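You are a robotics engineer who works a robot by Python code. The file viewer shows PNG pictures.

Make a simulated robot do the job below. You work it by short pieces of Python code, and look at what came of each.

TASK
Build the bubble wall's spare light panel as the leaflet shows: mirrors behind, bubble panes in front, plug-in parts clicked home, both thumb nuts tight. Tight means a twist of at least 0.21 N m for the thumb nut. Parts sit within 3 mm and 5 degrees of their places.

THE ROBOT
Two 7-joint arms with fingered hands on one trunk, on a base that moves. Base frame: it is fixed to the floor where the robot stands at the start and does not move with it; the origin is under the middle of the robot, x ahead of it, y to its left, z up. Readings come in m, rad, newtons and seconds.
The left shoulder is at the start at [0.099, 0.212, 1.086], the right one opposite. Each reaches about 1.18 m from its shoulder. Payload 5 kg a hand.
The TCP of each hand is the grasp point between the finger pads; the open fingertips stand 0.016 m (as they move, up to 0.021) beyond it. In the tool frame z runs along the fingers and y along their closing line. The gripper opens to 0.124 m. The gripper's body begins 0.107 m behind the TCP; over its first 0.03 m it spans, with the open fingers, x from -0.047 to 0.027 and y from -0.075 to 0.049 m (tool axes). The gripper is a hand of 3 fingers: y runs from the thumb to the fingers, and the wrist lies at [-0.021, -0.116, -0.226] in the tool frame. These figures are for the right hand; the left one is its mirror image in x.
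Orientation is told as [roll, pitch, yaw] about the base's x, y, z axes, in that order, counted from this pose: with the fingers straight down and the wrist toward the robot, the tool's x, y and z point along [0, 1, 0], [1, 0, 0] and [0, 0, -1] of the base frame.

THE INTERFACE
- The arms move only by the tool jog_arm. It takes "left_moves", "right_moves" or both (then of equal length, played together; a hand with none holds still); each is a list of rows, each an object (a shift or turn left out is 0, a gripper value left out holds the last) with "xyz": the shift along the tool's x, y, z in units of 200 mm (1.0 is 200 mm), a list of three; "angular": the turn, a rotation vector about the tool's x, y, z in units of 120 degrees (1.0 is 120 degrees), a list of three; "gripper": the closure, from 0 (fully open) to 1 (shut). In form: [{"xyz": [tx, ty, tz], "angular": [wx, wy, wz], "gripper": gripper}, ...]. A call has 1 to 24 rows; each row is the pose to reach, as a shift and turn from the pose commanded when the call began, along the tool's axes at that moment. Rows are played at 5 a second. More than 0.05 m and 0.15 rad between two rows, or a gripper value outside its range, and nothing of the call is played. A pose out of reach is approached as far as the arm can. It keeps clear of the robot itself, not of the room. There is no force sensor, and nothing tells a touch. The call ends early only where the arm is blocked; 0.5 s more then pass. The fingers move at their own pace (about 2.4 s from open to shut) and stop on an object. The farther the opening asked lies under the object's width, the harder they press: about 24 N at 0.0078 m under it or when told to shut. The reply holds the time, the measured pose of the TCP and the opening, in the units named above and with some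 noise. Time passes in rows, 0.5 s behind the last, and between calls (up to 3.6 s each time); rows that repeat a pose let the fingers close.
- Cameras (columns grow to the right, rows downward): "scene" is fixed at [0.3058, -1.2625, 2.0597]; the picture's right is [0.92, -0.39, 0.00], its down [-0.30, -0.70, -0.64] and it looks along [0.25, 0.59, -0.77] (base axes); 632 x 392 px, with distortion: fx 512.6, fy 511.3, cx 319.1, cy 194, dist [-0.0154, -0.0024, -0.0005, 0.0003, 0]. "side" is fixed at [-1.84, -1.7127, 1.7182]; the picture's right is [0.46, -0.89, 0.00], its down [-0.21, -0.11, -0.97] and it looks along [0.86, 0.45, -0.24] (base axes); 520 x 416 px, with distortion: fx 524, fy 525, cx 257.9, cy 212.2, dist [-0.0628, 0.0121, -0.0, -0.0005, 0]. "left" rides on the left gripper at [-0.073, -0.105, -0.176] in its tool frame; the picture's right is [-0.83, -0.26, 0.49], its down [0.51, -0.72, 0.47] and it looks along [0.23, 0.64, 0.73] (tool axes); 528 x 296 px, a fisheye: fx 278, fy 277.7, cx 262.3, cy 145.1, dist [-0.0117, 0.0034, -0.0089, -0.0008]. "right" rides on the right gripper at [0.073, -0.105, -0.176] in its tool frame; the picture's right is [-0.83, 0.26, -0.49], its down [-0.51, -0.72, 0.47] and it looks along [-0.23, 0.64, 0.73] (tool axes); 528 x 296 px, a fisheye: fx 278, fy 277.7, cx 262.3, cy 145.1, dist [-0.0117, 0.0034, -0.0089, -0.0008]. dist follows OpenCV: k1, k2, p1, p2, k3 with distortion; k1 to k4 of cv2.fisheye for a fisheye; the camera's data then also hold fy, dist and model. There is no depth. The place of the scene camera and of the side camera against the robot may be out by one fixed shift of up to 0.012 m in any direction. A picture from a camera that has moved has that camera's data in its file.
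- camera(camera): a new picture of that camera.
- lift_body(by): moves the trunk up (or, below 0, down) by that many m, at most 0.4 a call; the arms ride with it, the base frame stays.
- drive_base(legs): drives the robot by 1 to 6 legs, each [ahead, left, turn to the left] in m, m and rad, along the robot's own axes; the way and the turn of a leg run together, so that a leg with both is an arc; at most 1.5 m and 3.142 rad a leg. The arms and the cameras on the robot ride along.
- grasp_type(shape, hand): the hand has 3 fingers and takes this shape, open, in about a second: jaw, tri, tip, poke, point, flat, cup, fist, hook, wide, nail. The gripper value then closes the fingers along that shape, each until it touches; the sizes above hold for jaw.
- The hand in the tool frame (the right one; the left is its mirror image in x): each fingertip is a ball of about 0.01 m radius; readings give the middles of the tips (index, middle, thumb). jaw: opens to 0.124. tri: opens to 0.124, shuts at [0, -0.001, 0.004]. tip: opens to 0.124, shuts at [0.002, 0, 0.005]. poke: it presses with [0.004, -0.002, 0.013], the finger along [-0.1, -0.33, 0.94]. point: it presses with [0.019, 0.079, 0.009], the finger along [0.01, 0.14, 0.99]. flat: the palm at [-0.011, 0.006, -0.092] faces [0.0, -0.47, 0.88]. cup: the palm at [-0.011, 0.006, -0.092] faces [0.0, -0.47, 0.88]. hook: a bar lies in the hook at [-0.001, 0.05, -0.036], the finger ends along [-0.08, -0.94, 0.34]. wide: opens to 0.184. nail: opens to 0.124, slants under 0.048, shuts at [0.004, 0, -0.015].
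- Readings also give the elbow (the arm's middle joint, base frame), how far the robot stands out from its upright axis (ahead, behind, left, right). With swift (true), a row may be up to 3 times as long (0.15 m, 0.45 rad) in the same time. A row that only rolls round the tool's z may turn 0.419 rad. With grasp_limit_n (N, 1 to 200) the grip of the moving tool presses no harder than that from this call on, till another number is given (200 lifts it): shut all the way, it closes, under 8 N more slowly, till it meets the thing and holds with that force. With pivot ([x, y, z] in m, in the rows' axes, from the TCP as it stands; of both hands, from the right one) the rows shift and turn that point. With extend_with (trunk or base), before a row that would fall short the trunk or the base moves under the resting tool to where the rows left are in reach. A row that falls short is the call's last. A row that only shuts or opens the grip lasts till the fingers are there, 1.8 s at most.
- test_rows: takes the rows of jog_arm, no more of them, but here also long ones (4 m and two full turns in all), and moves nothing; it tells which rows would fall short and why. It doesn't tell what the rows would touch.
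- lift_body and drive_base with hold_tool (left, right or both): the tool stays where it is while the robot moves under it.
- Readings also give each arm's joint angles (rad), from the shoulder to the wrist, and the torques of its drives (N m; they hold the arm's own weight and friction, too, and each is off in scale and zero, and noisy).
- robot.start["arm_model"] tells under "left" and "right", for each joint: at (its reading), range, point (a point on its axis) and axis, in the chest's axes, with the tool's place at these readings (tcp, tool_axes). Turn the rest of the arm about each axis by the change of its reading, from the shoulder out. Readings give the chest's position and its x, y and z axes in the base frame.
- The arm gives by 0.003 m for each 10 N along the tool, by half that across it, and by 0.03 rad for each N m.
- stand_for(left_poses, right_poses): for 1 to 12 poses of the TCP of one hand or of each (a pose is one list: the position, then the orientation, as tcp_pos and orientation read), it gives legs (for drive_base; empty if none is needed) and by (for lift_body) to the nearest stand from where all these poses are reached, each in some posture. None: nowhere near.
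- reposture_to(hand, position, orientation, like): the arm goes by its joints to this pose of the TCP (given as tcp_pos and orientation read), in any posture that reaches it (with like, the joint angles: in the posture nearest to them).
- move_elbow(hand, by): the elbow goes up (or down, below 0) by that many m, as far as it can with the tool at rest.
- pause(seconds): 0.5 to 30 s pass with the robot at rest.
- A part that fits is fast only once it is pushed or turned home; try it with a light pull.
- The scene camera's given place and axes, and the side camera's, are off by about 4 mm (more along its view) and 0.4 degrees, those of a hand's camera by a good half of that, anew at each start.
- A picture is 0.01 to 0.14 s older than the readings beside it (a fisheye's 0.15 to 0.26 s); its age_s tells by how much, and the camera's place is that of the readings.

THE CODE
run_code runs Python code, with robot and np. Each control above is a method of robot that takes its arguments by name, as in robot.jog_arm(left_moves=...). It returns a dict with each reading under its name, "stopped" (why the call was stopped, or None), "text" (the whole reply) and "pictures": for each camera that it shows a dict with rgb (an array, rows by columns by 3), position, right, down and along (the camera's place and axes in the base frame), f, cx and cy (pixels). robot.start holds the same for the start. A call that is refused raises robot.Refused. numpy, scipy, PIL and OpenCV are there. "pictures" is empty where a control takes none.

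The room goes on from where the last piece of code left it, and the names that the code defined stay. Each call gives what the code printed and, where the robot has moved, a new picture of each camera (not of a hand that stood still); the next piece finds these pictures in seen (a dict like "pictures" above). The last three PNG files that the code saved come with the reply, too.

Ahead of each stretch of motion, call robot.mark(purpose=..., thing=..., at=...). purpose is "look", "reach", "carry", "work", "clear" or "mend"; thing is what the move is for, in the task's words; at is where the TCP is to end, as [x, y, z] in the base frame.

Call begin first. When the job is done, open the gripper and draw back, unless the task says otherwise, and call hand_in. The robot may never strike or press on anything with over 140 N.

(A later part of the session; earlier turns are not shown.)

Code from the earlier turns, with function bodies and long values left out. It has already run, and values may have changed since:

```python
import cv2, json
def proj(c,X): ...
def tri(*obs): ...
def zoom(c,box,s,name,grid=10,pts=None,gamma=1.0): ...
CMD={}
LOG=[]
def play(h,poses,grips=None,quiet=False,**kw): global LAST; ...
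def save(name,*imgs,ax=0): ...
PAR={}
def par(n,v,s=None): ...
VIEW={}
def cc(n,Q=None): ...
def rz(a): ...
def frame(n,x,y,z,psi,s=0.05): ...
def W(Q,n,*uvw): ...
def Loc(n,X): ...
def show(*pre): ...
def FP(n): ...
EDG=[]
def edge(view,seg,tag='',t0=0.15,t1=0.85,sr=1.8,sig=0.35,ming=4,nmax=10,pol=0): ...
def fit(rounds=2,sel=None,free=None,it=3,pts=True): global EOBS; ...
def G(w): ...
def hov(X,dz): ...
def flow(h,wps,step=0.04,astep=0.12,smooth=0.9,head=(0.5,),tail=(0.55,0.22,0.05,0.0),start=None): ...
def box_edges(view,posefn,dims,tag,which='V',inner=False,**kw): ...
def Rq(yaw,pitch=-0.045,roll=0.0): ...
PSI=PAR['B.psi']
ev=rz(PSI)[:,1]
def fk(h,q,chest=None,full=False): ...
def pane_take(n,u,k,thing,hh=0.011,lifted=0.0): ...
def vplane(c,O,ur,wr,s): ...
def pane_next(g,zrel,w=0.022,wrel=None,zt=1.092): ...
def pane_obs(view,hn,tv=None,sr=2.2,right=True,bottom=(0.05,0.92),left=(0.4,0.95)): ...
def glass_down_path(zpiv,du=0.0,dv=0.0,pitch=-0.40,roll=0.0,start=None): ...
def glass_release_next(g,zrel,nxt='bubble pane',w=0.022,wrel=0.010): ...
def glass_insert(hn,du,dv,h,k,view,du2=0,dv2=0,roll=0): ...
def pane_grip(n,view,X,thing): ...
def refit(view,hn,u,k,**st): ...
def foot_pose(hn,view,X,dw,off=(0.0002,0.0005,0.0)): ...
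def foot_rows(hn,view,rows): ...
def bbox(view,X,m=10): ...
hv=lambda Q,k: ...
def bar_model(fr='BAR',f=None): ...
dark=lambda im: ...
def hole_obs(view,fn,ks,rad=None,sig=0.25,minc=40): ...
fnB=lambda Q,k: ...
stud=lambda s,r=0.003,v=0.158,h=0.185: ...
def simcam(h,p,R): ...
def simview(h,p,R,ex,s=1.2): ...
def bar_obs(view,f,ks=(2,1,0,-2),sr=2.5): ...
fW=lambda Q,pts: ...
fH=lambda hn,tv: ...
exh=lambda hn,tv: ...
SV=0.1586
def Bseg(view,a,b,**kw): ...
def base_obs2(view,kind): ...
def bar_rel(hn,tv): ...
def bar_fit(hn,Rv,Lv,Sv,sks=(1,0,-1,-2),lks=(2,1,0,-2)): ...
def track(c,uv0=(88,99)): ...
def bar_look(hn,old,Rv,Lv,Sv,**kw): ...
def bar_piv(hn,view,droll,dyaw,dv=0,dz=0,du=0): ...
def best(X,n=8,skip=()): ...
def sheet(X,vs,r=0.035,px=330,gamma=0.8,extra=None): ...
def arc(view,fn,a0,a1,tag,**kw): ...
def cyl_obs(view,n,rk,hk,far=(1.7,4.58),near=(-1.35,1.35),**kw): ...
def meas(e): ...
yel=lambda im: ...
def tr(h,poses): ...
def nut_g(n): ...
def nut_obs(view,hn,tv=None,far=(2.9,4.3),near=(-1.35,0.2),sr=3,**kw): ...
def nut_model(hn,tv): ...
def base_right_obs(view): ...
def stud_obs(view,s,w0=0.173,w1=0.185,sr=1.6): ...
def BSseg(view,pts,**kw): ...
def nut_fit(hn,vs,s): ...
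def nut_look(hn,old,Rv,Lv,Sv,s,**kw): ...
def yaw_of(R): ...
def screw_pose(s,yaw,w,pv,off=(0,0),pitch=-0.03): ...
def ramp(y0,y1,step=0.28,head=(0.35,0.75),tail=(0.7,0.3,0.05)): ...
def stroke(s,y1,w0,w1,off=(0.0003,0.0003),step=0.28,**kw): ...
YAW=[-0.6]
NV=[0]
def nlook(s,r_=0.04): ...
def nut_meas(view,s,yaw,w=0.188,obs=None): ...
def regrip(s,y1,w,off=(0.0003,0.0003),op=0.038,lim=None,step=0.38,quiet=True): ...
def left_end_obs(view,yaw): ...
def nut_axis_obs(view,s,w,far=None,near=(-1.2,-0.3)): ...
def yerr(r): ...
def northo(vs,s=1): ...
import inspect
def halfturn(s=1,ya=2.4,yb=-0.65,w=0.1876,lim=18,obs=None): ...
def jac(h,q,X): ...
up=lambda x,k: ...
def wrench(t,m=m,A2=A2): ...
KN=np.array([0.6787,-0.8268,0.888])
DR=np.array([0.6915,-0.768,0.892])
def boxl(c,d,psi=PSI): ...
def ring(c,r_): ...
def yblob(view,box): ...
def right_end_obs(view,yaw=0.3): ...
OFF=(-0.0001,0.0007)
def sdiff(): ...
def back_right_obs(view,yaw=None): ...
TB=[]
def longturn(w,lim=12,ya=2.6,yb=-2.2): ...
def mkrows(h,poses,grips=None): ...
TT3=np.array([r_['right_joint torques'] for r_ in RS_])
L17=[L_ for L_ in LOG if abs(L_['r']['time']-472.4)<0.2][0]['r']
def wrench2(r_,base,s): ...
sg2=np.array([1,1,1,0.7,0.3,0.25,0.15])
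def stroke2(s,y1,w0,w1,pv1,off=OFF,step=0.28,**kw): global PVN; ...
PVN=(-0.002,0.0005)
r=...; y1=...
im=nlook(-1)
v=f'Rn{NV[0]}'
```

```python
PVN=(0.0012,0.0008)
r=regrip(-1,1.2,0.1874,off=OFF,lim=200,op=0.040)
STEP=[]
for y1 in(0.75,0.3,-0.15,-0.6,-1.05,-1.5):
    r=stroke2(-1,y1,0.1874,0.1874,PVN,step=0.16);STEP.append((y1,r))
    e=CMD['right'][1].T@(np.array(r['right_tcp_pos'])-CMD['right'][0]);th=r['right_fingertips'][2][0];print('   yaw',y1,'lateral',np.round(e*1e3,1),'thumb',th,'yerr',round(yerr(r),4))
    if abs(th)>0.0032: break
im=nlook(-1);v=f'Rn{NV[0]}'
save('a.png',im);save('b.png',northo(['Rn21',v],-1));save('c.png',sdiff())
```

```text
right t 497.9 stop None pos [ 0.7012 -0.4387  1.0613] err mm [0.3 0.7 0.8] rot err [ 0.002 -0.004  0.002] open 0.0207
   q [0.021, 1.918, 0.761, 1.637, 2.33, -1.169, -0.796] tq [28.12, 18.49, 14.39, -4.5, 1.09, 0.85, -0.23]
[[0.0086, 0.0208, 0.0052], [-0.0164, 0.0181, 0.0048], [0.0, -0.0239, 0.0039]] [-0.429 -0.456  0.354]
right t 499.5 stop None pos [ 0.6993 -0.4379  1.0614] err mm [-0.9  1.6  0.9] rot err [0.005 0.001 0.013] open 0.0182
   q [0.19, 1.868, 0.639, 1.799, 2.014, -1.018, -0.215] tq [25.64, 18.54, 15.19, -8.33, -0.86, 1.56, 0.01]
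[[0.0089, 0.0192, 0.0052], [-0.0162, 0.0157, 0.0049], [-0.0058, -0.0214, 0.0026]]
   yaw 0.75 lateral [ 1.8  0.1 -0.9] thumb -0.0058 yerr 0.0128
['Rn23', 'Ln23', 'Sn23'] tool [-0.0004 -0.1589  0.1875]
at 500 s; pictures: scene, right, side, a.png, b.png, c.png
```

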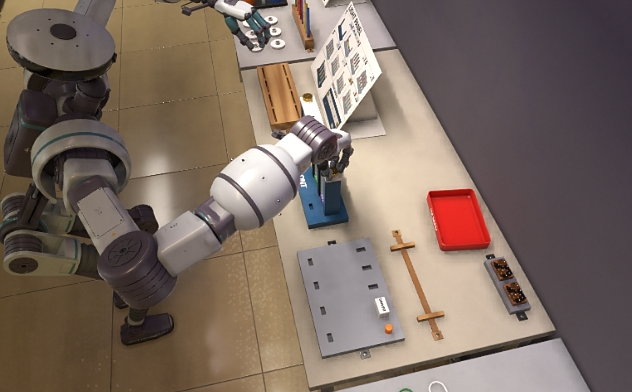

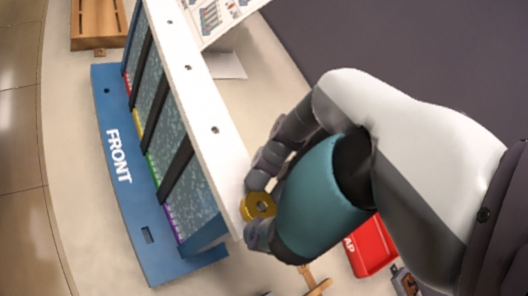

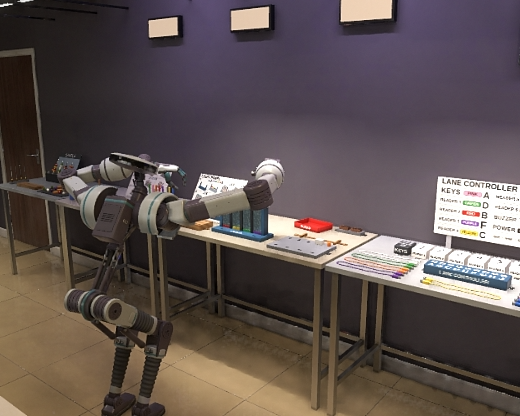

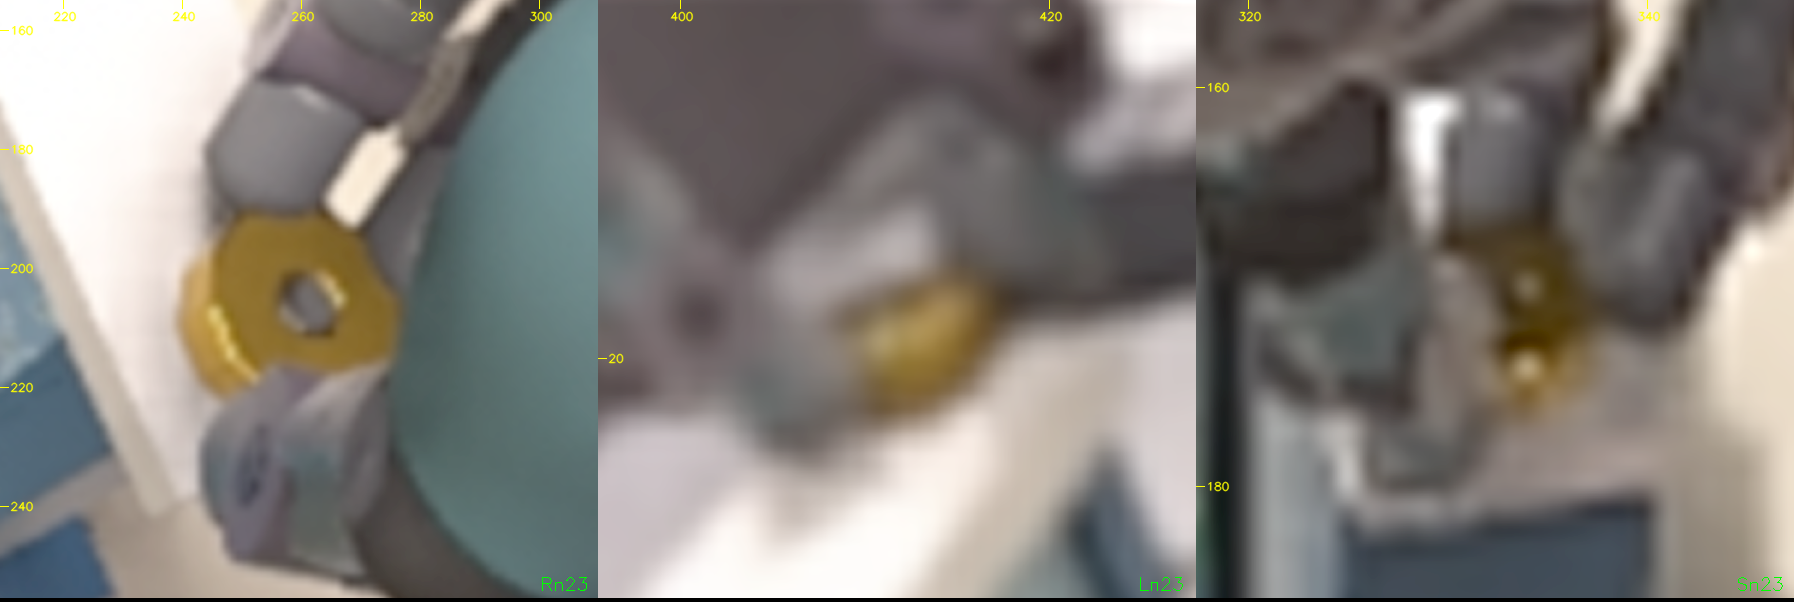

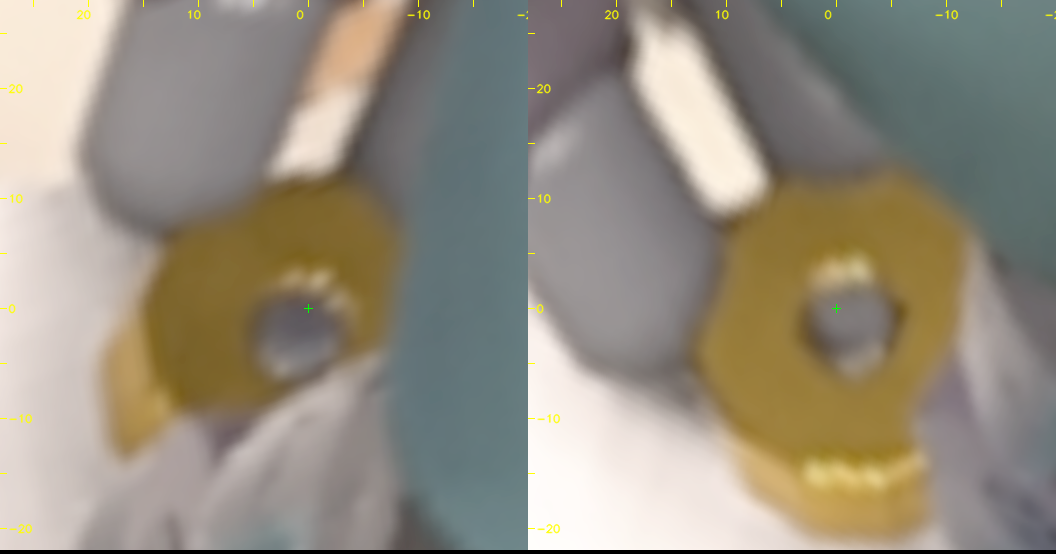

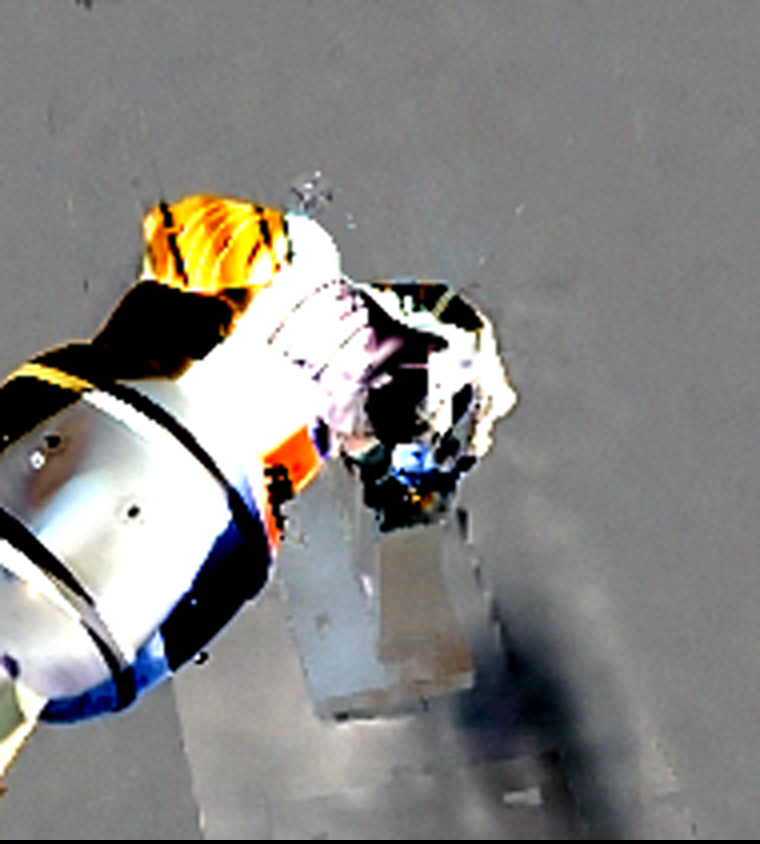

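```python
RS_=[STEP[-1][1]]+[robot.pause(seconds=0.5) for i in range(2)]
for r_ in RS_: print(r_['right_fingertips'],r_['right_joint angles'],r_['right_joint torques'],round(yerr(r_),4))
p0,Rc=CMD['right']
robot.mark(purpose='clear',thing='second thumb nut',at=[float(x) for x in p0])
rb=[play('right',[(p0,Rc)],[G(0.042)])]+[robot.pause(seconds=0.5)];LAST=rb[-1]
for r_ in rb: print(r_['right_fingertips'],r_['right_joint angles'],r_['right_joint torques'],round(yerr(r_),4))
base=np.mean([r_['right_joint torques'] for r_ in rb],0)
for r_ in RS_: print(np.round(wrench2(r_,base,-1),2))
im=nlook(-1);v=f'Rn{NV[0]}';save('a.png',im);save('b.png',northo(['Rn23',v],-1))
```

```text
[[0.0089, 0.0192, 0.0052], [-0.0162, 0.0157, 0.0049], [-0.0058, -0.0214, 0.0026]] [0.19, 1.868, 0.639, 1.799, 2.014, -1.018, -0.215] [25.64, 18.54, 15.19, -8.33, -0.86, 1.56, 0.01] 0.0128
[[0.0089, 0.0192, 0.0052], [-0.0162, 0.0157, 0.0049], [-0.0039, -0.0217, 0.003]] [0.19, 1.868, 0.639, 1.798, 2.016, -1.018, -0.216] [24.27, 19.5, 16.43, -7.9, -0.54, 1.55, -0.15] 0.0128
[[0.0087, 0.0193, 0.0047], [-0.0162, 0.0157, 0.0049], [-0.0021, -0.0219, 0.0035]] [0.188, 1.868, 0.639, 1.798, 2.018, -1.019, -0.22] [25.03, 18.89, 15.69, -8.09, -0.47, 1.7, 0.1] 0.0158
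right t 502.1 stop None pos [ 0.7    -0.4389  1.0613] err mm [-0.2  0.6  0.8] rot err [0.005 0.001 0.002] open 0.0436
   q [0.194, 1.868, 0.637, 1.801, 2.005, -1.016, -0.201] tq [25.08, 18.96, 15.72, -4.32, 0.42, 1.41, -0.09]
[[0.0088, 0.0304, 0.0043], [-0.0148, 0.0314, 0.0051], [0.0002, -0.033, 0.0025]] [0.194, 1.868, 0.637, 1.801, 2.005, -1.016, -0.201] [25.08, 18.96, 15.72, -4.32, 0.42, 1.41, -0.09] 0.0018
[[0.0088, 0.0304, 0.0043], [-0.0148, 0.0314, 0.0051], [0.0002, -0.033, 0.0025]] [0.194, 1.868, 0.637, 1.801, 2.005, -1.016, -0.201] [23.68, 19.57, 15.78, -5.07, 0.5, 1.31, -0.12] 0.0018
[ 1.78 -5.46  1.48  0.    0.01 -0.48]
[ 2.12 -4.22  1.27 -0.01  0.06 -0.19]
[ 2.12 -4.1   1.34  0.03  0.03 -0.49]
['Rn24', 'Ln24', 'Sn24'] tool [ 0.0001 -0.1597  0.188 ]
at 503 s; pictures: scene, right, side, a.png, b.png
```

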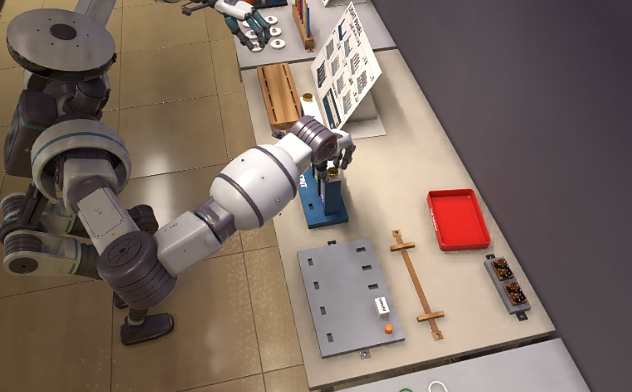

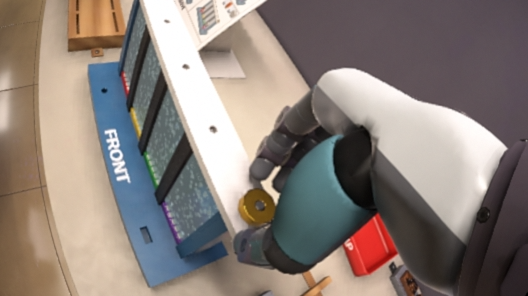

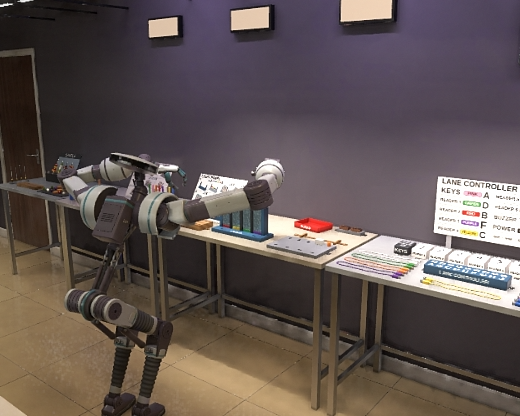

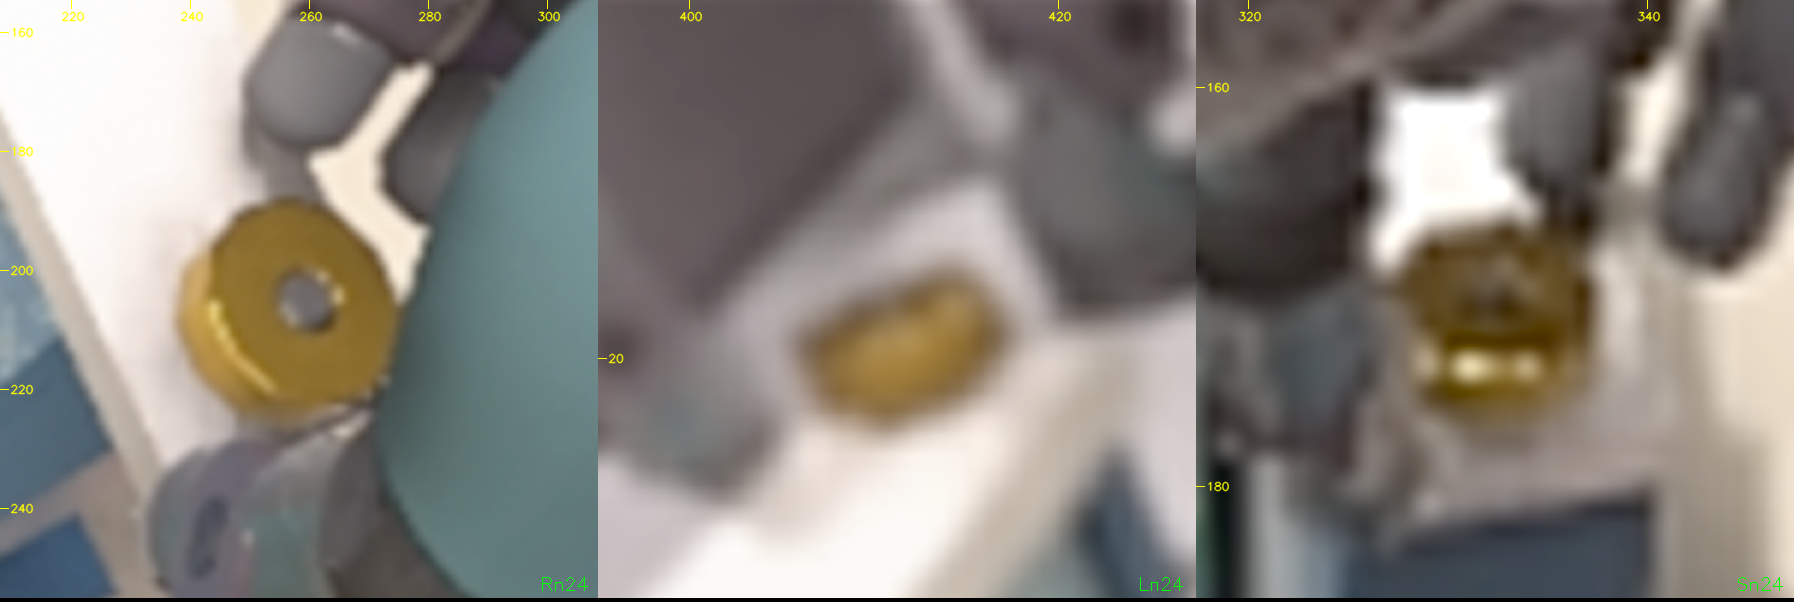

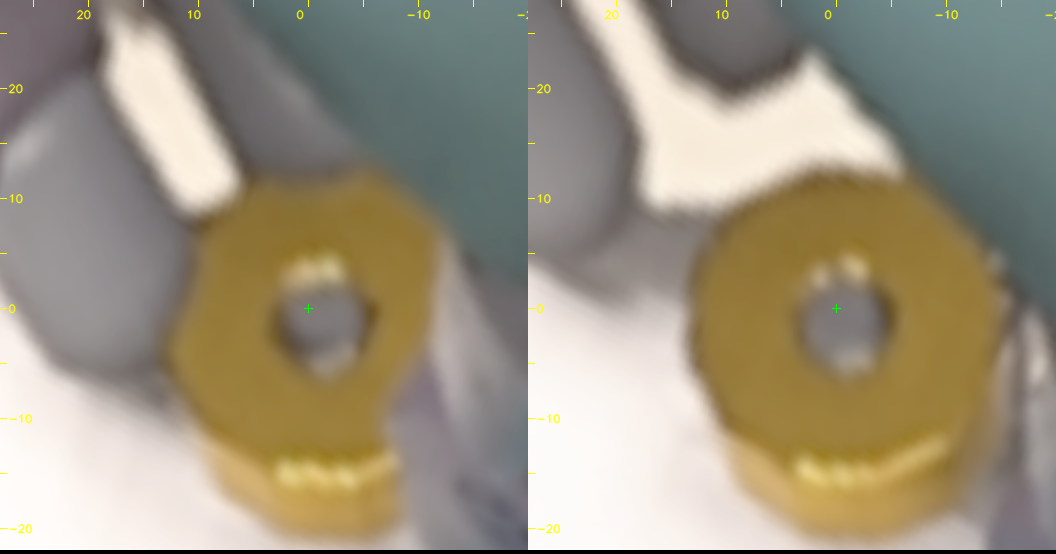

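```python
print(best(DR,14));print(best(KN,14))
vs=[v for d,v in best(DR,5)]
save('a.png',sheet(DR-[0,0,0.01],vs,0.05,380,0.9),sheet((DR+KN)/2-[0,0,0.01],['Rn16','Rn21','S81','L70','R74'],0.07,380,0.9))
vs=[v for d,v in best(KN,5)]
save('b.png',sheet(KN-[0,0,0.01],vs,0.035,380,0.9))
save('c.png',zoom(VIEW['Rn12'],(20,60,210,210),8,None,20))
```

```text
[(np.float64(0.304), 'R15'), (np.float64(0.332), 'R16'), (np.float64(0.51), 'Rn15'), (np.float64(0.511), 'Rn14'), (np.float64(0.511), 'Rn16'), (np.float64(0.511), 'Rn17'), (np.float64(0.511), 'Rn20'), (np.float64(0.512), 'Rn13'), (np.float64(0.512), 'Rn22'), (np.float64(0.556), 'Rn19'), (np.float64(0.559), 'Rn21'), (np.float64(0.56), 'L23'), (np.float64(0.566), 'L22'), (np.float64(0.569), 'L28')]
[(np.float64(0.558), 'Rn15'), (np.float64(0.559), 'Rn13'), (np.float64(0.559), 'Rn14'), (np.float64(0.559), 'Rn16'), (np.float64(0.559), 'Rn17'), (np.float64(0.56), 'Rn20'), (np.float64(0.56), 'Rn22'), (np.float64(0.604), 'Rn19'), (np.float64(0.607), 'Rn21'), (np.float64(0.956), 'L51'), (np.float64(0.957), 'L61'), (np.float64(0.958), 'L52'), (np.float64(0.958), 'L53'), (np.float64(0.958), 'L54')]
at 503 s; pictures: a.png, b.png, c.png
```

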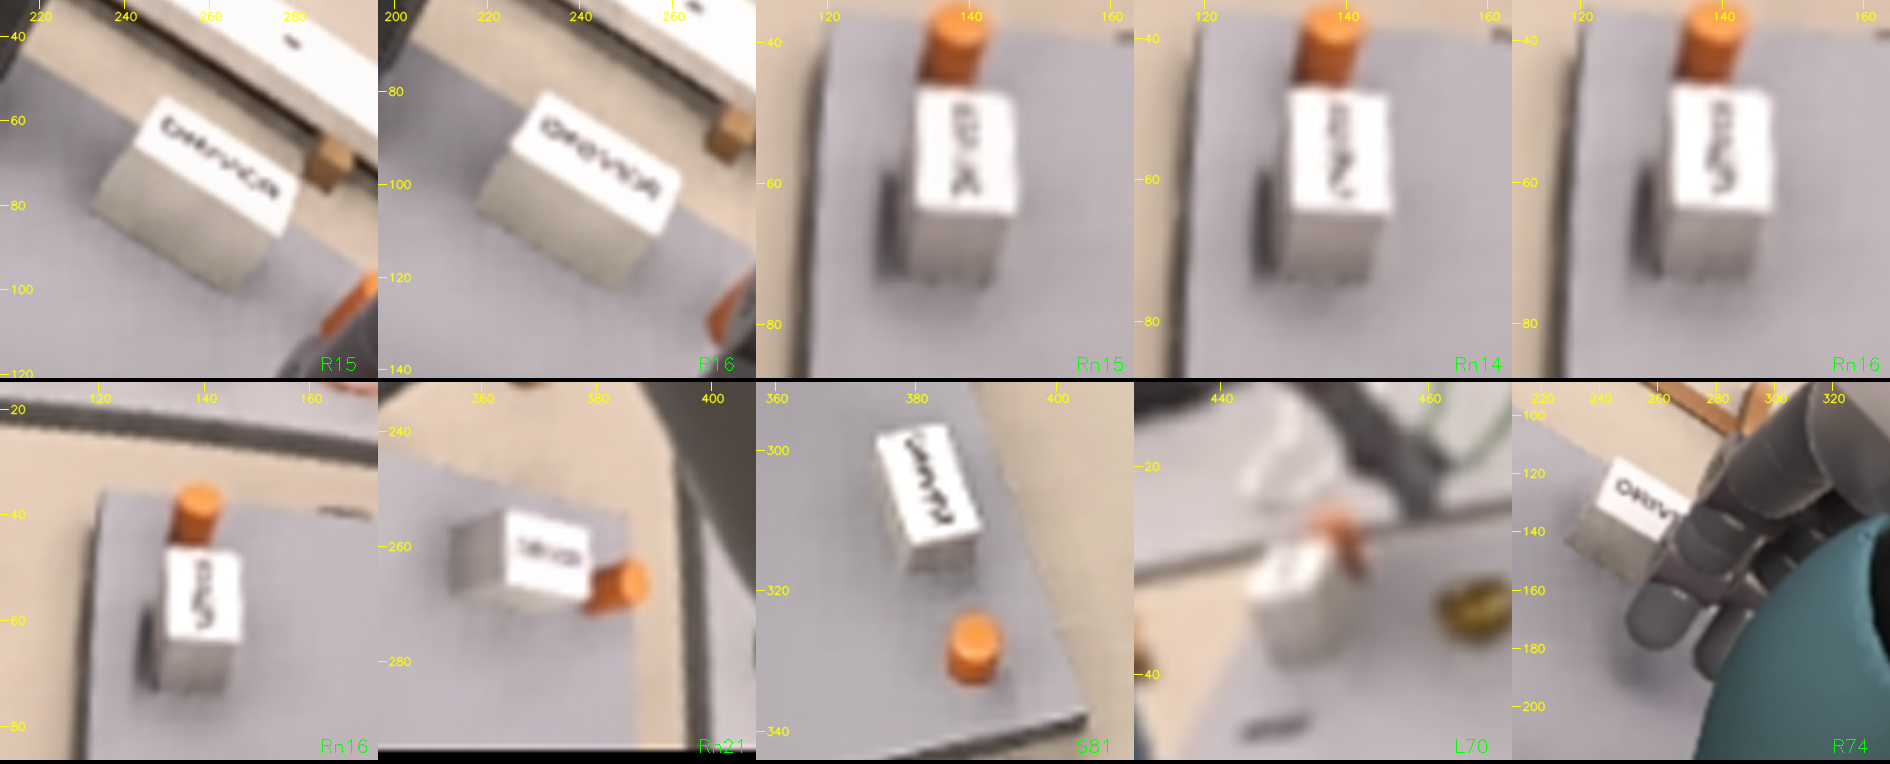

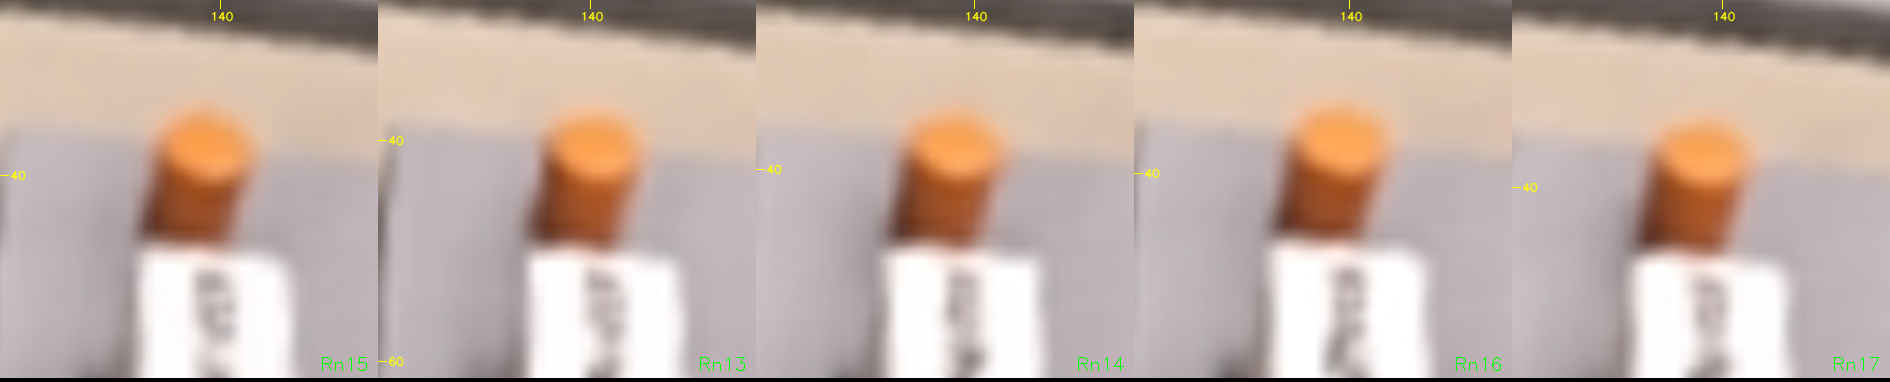

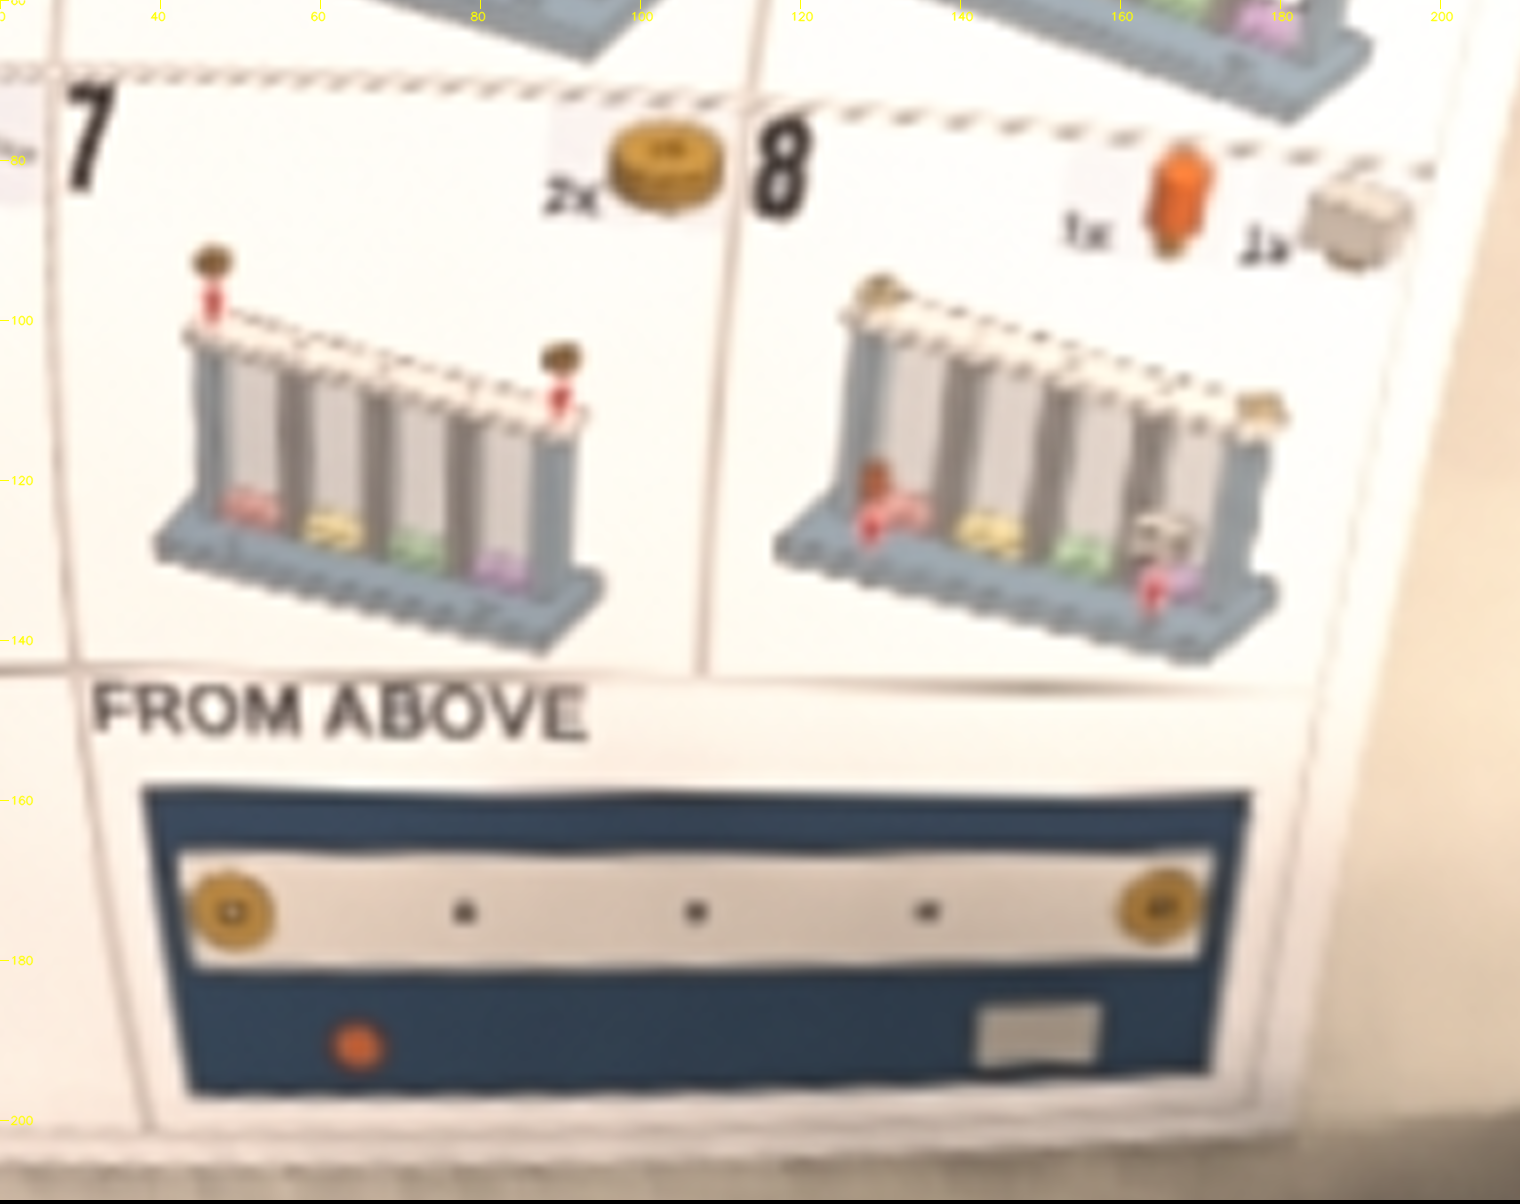

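```python
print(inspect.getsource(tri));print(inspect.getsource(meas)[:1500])
kt=tri([(cc('Rn16'),(138.6,37.4)),(cc('Rn21'),(386.3,266.5)),(cc('S81'),(388.3,326.6))]);print(kt)
dt=tri([(cc('Rn16'),(140.0,55.5)),(cc('Rn21'),(371.2,261.3)),(cc('S81'),(382,304.8)),(cc('R15'),(261.5,70.5)),(cc('R16'),(243.5,95.5))]);print(dt)
```

```text
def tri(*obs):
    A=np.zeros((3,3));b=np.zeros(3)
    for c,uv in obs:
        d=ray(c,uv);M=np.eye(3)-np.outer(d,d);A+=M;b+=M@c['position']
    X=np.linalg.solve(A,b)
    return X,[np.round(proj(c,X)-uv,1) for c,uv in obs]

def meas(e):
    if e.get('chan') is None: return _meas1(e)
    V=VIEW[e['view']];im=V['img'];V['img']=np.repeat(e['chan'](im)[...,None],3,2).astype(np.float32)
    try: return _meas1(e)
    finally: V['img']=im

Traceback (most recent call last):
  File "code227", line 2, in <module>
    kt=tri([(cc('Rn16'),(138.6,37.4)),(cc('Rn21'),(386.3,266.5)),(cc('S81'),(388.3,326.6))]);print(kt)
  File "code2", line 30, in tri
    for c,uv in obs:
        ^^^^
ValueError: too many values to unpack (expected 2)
at 503 s; pictures: none, as the robot has not moved
```

```python
kt=tri((cc('Rn16'),(138.6,37.4)),(cc('Rn21'),(386.3,266.5)),(cc('S81'),(388.3,326.6)));print(kt)
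dt=tri((cc('Rn16'),(140.0,55.5)),(cc('Rn21'),(371.2,261.3)),(cc('S81'),(382,304.8)),(cc('R15'),(261.5,70.5)),(cc('R16'),(243.5,95.5)));print(dt)
frame('D',*dt[0],PSI,0.004);par('dr.u',0.012,0.002);par('dr.v',0.0225,0.002);par('dr.h',0.030,0.004)
for k in range(3): par(f'KN.{k}',kt[0][k],0.004)
par('kn.r',0.009,0.002);par('kn.h',0.030,0.004)
Dpose=lambda Q:(np.array([Q['D.x'],Q['D.y'],Q['D.z']]),rz(Q['D.psi']))
Ddims=lambda Q:(-Q['dr.u'],Q['dr.u'],-Q['dr.v'],Q['dr.v'],-Q['dr.h'],0)
def dmodel(p,R):
    d=np.reshape(Ddims(PAR),(3,2));P_=[p+R@np.array([d[0,a],d[1,b],d[2,z]]) for z in(1,0) for a,b in((0,0),(1,0),(1,1),(0,1))]
    return [(P_[i],P_[j]) for i,j in((0,1),(1,2),(2,3),(3,0),(4,5),(5,6),(6,7),(7,4),(0,4),(1,5),(2,6),(3,7))]
def kmodel(p,R=np.eye(3),peg=False):
    t=np.linspace(0,2*np.pi,17);ex=[]
    for r_,z in[(PAR['kn.r'],0),(PAR['kn.r'],-PAR['kn.h'])]+([(PAR.get('kn.pr',0.005),-PAR['kn.h']-PAR.get('kn.pl',0.011))] if peg else []):
        P_=p+np.c_[r_*np.cos(t),r_*np.sin(t),z+0*t]@R.T;ex+=list(zip(P_,P_[1:]))
    return ex
ex=dmodel(*Dpose(PAR))+kmodel(FP('KN'))
save('a.png',sheet(dt[0]-[0,0,0.015],['R15','R16','R74'],0.05,600,0.9,extra=ex),sheet((dt[0]+kt[0])/2-[0,0,0.015],['Rn16','Rn21','S81'],0.065,600,0.9,extra=ex))
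```

```text
(array([ 0.679 , -0.8263,  0.8879]), [array([0.1, 0.5]), array([ 0.5, -0.6]), array([-0.3,  0.2])])
(array([ 0.69  , -0.7692,  0.8944]), [array([-0.8,  0.2]), array([ 0.6, -0.3]), array([-0.6, -0.1]), array([ 0.5, -0.2]), array([-0.6,  0.8])])
at 503 s; pictures: a.png
```

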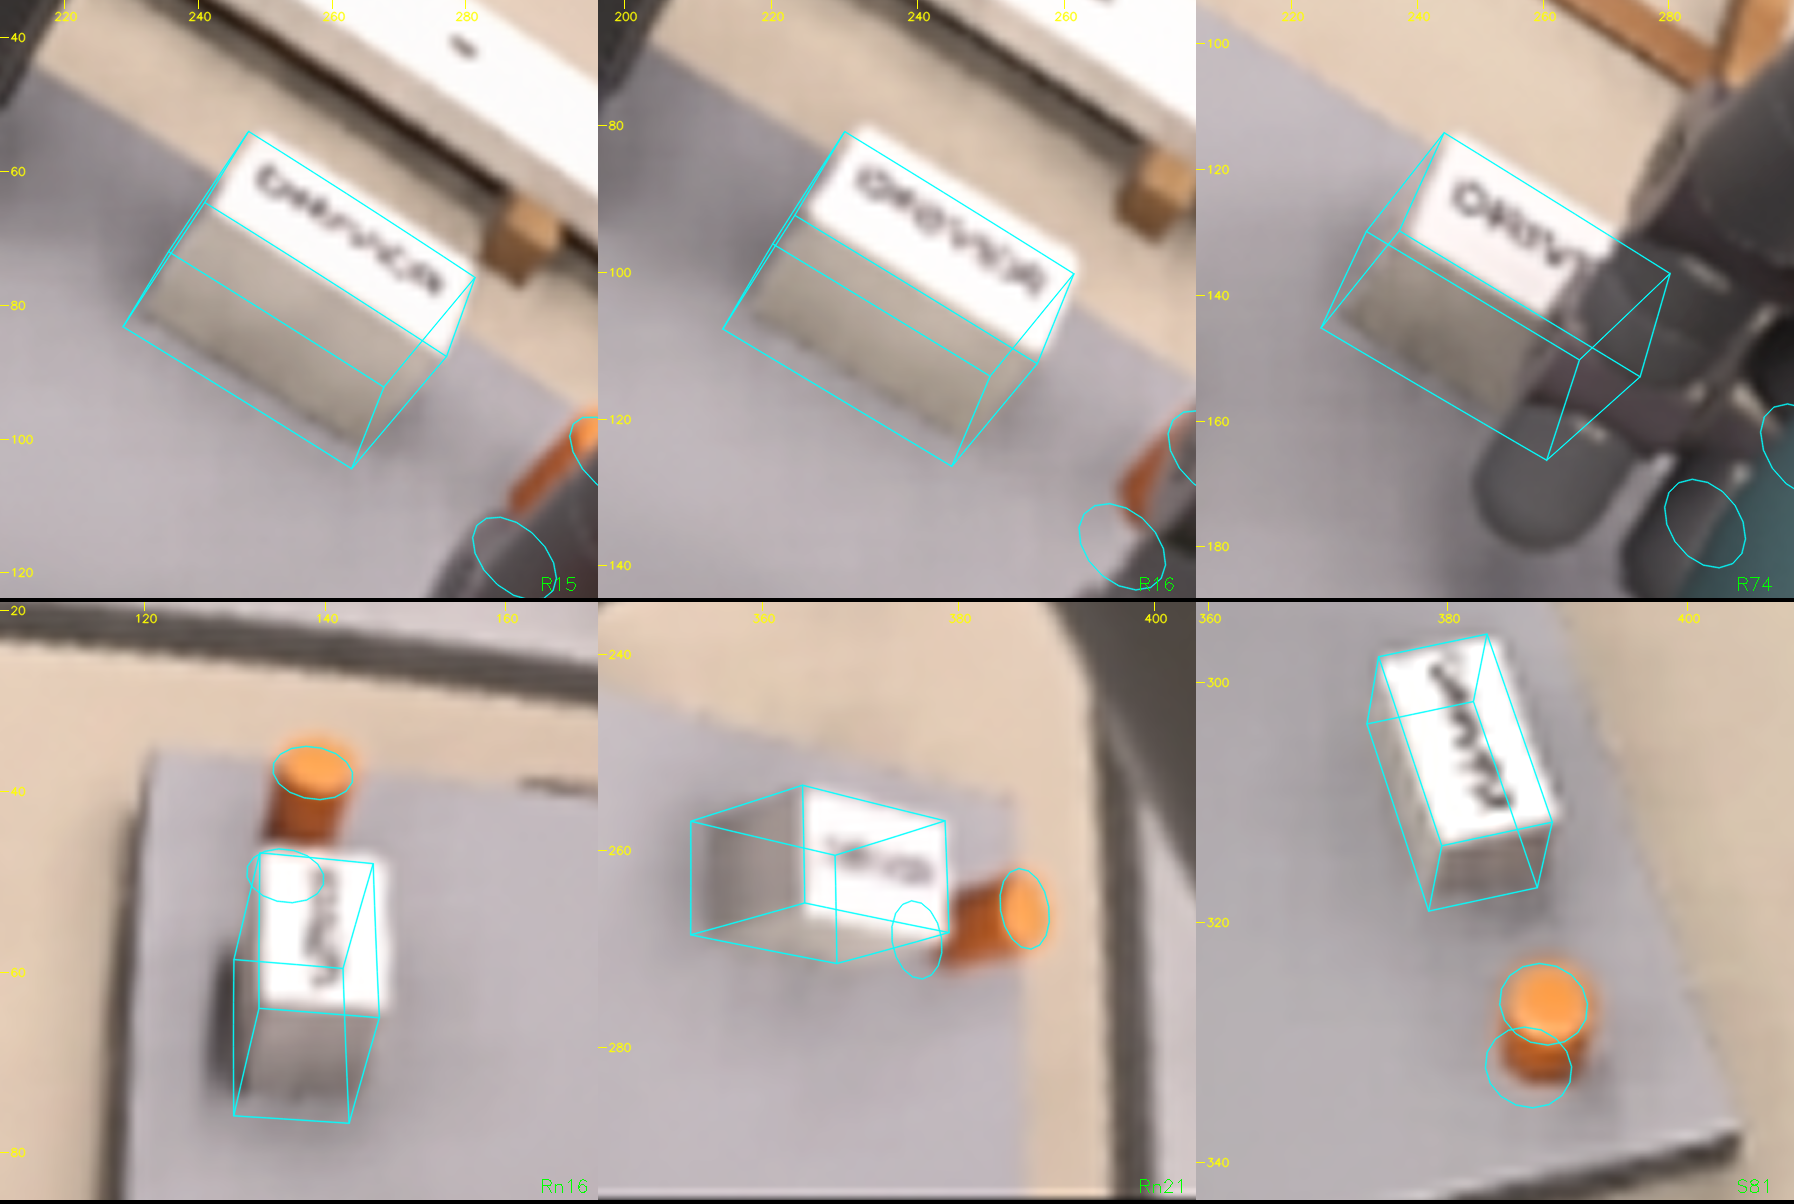

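```python
PAR['dr.h']=0.026;PAR['kn.h']=0.022;par('dr.h',0.026,0.003);par('kn.h',0.022,0.003)
org=lambda im:(im[...,0].astype(np.float32)-im[...,2])
n0=len(EDG)
for v in['R15','R16','Rn16','Rn20','Rn19','Rn21','S81','S79']:
    box_edges(v,Dpose,Ddims,'drv',which='T',inner=True,sr=2.2)
    if v in('R15','R16'): box_edges(v,Dpose,Ddims,'drv',which='B',sr=2.5)
for v in['S81','S79']: cyl_obs(v,'KN','kn.r','kn.h',chan=org,sr=2.2)
for v in['Rn16','Rn20','Rn19','Rn21']:
    cyl_obs(v,'KN','kn.r','kn.h',near=None,chan=org,sr=2.2)
    d=cc(v)['position']-FP('KN');nn=np.array([-d[1],d[0],0])/np.hypot(d[0],d[1])
    for sg_ in(-1,1):
        edge(v,lambda Q,sg_=sg_,nn=nn:np.array([Q[f'KN.{k}'] for k in range(3)])+sg_*nn*Q['kn.r']-np.array([[0,0,0.003],[0,0,0.016]]),'cyl',t0=0,t1=1,sr=2.2,nmax=4);EDG[-1].update(chan=org,polys=[])
NEW=EDG[n0:]
for e in NEW: e['polys']=[];e['new']=1
fit(3,sel=lambda e:e.get('new')==1,free=lambda k:k.split('.')[0] in('D','dr','KN','kn'),pts=False);show('D.','dr.','KN','kn.')
ex=dmodel(*Dpose(PAR))+kmodel(FP('KN'));dc=Dpose(PAR)[0]
print(Loc('B',dc),Loc('B',FP('KN')))
save('a.png',sheet(dc-[0,0,0.015],['R15','R16','R74'],0.05,600,0.9,extra=ex),sheet((dc+kt[0])/2-[0,0,0.015],['Rn16','Rn21','S81'],0.065,600,0.9,extra=ex))
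```

```text
{'R15': (27, 0.45), 'R16': (27, 1.51), 'Rn16': (25, 0.45), 'Rn20': (22, 2.12), 'Rn19': (22, 0.43), 'Rn21': (22, 0.69), 'S81': (22, 0.28), 'S79': (22, 0.31)}
D.x=689.2(0.2)  D.y=-769.8(0.1)  D.z=895.7(0.2)  D.psi=-173.4(13.5)
dr.u=13.2(0.1)  dr.v=22.0(0.1)  dr.h=26.1(0.3)
KN.0=678.4(0.2)  KN.1=-826.0(0.4)  KN.2=889.2(0.5)
kn.r=8.0(0.2)  kn.h=19.1(1.7)
[ 0.0483 -0.4878  0.0225] [ 0.0476 -0.5451  0.0161]
at 503 s; pictures: a.png
```

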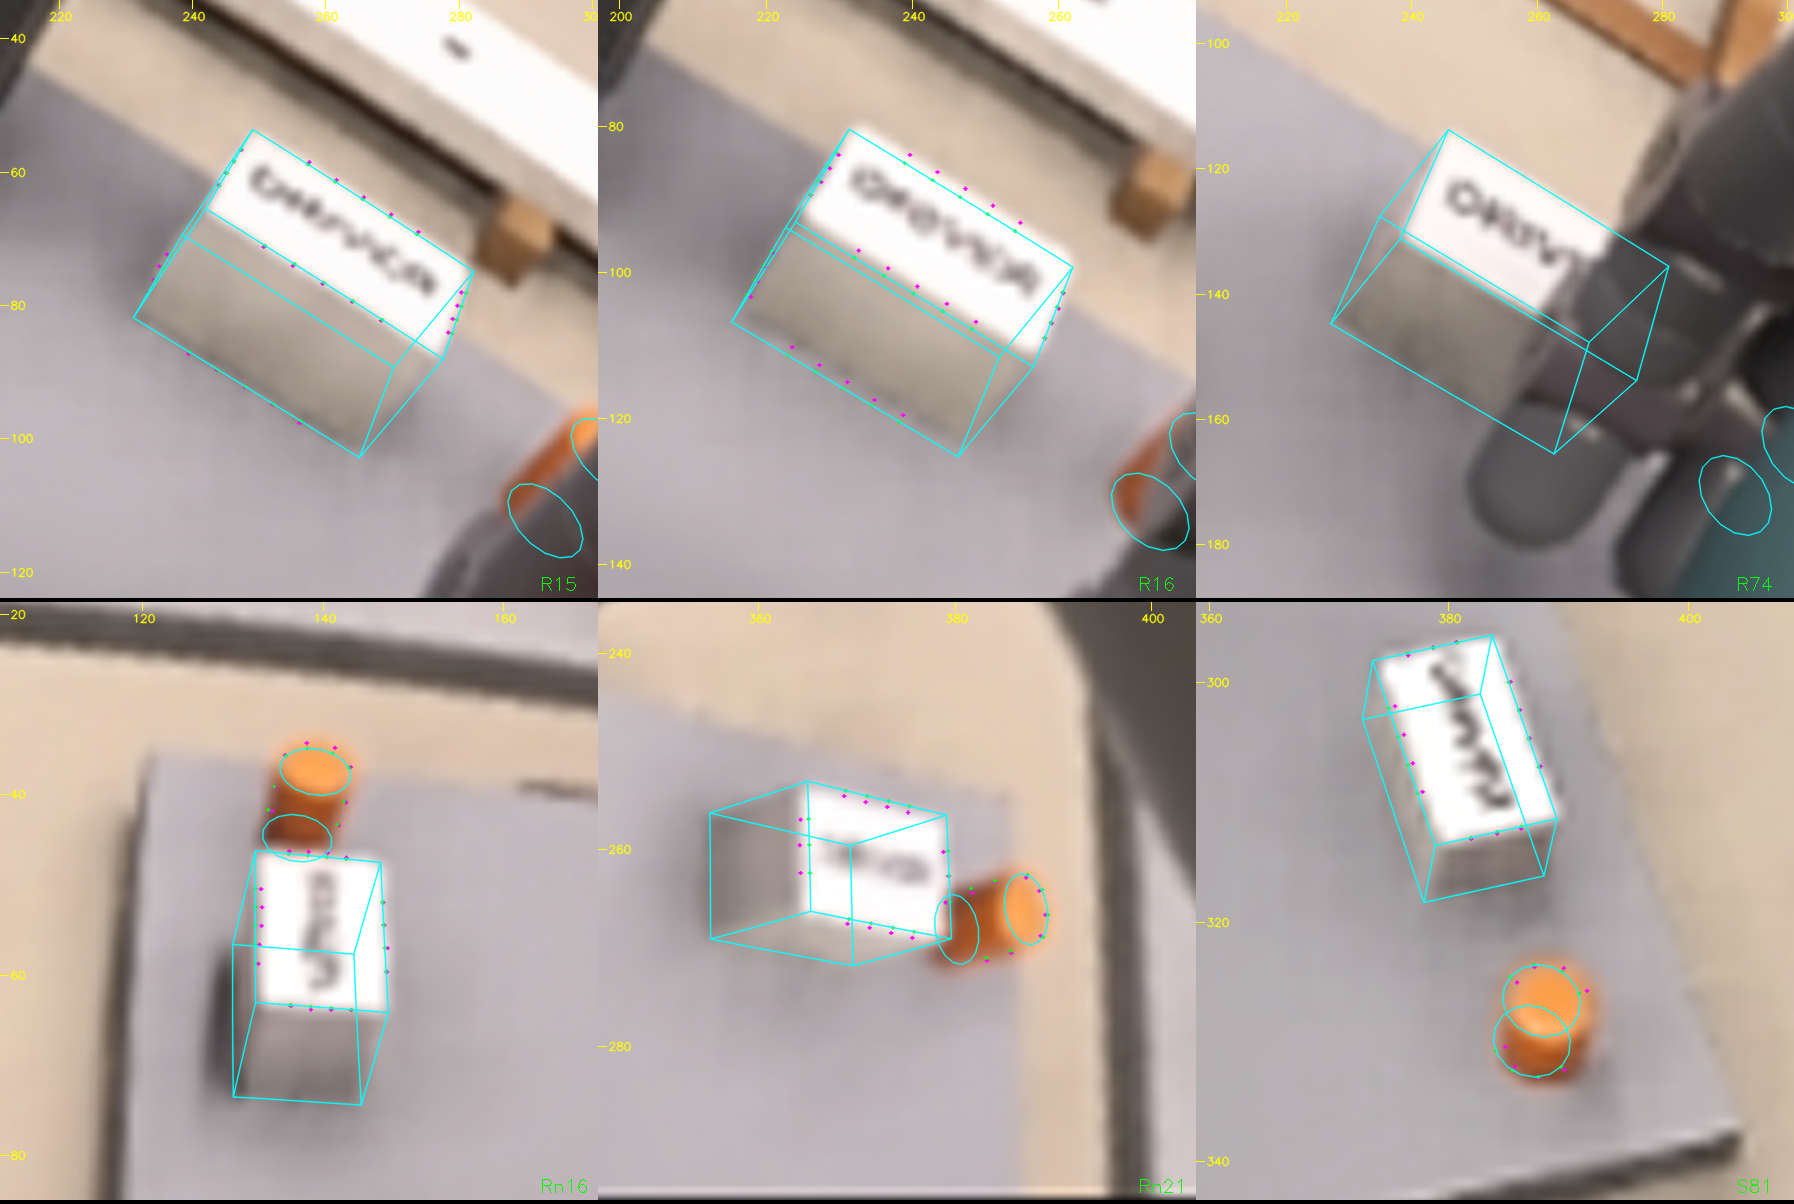

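```python
par('kn.r',0.0088,0.0006);par('kn.h',0.022,0.0015);PAR['KN.2']=0.8898
LAM=0.18
RK=Rq(0.1,-0.02,-LAM);RKP=Rq(np.pi/2,-0.02,-LAM)
print(np.round(rz(PSI).T@RKP,3))
GK=np.array([-0.0035,0.002,0.005])
kg=lambda top,R,d=0.0055:np.array(top)-[0,0,d]-R@GK
gk=kg(FP('KN'),RK);print(gk,Loc('B',gk))
p0,Rc=CMD['right']
wp=[(hov(p0,0.03),Rc,0.6),(W(PAR,'B',0.008,-0.26,0.22),Rq(0.6,-0.03,-0.04)),(hov(gk,0.085)+0.02*ev,RK),(hov(gk,0.03),RK,0.7)]
ps=flow('right',wp,step=0.048);print(len(ps),tr('right',ps));print(np.round([Loc('B',p) for p,R in ps],3))
def prev(p,R,ex,bg='R77',s=3,box=(130,110,330,296)):
    c=simcam('right',p,R);o=cv2.resize(VIEW[bg]['rgb'][box[1]:box[3],box[0]:box[2]],None,fx=s,fy=s)
    for A,B_ in ex:
        u=(proj(c,np.linspace(A,B_,6))-box[:2])*s
        for a,b in zip(u,u[1:]): cv2.line(o,tuple(int(x) for x in a),tuple(int(x) for x in b),(0,255,255),1,cv2.LINE_AA)
    return o
KH=W(PAR,'B',PAR['b.cu'],PAR['b.kv'],0)
ims=[prev(*ps[-1],kmodel(FP('KN'))+dmodel(*Dpose(PAR)))]
for h_ in(0.012,0.004):
    top=hov(KH,0.033+h_);ims.append(prev(kg(top,RKP),RKP,kmodel(top,peg=True)+ring(KH,0.0052)))
save('a.png',np.concatenate(ims,1));print(Loc('B',cc('Ln24')['position']))
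```

```text
[[-0.984  0.     0.179]
 [ 0.004  1.     0.02 ]
 [-0.179  0.02  -0.984]]
[ 0.6766 -0.8215  0.8886] [ 0.0451 -0.541   0.0154]
15 every row is in reach
[[ 0.    -0.161  0.201]
 [ 0.002 -0.184  0.215]
 [ 0.005 -0.226  0.219]
 [ 0.01  -0.27   0.212]
 [ 0.015 -0.312  0.196]
 [ 0.021 -0.354  0.177]
 [ 0.027 -0.396  0.158]
 [ 0.033 -0.437  0.139]
 [ 0.039 -0.479  0.12 ]
 [ 0.044 -0.513  0.098]
 [ 0.045 -0.532  0.07 ]
 [ 0.045 -0.538  0.054]
 [ 0.045 -0.54   0.047]
 [ 0.045 -0.541  0.045]
 [ 0.045 -0.541  0.045]]
[-0.3005  0.4338  0.3436]
at 503 s; pictures: scene, side, a.png
```

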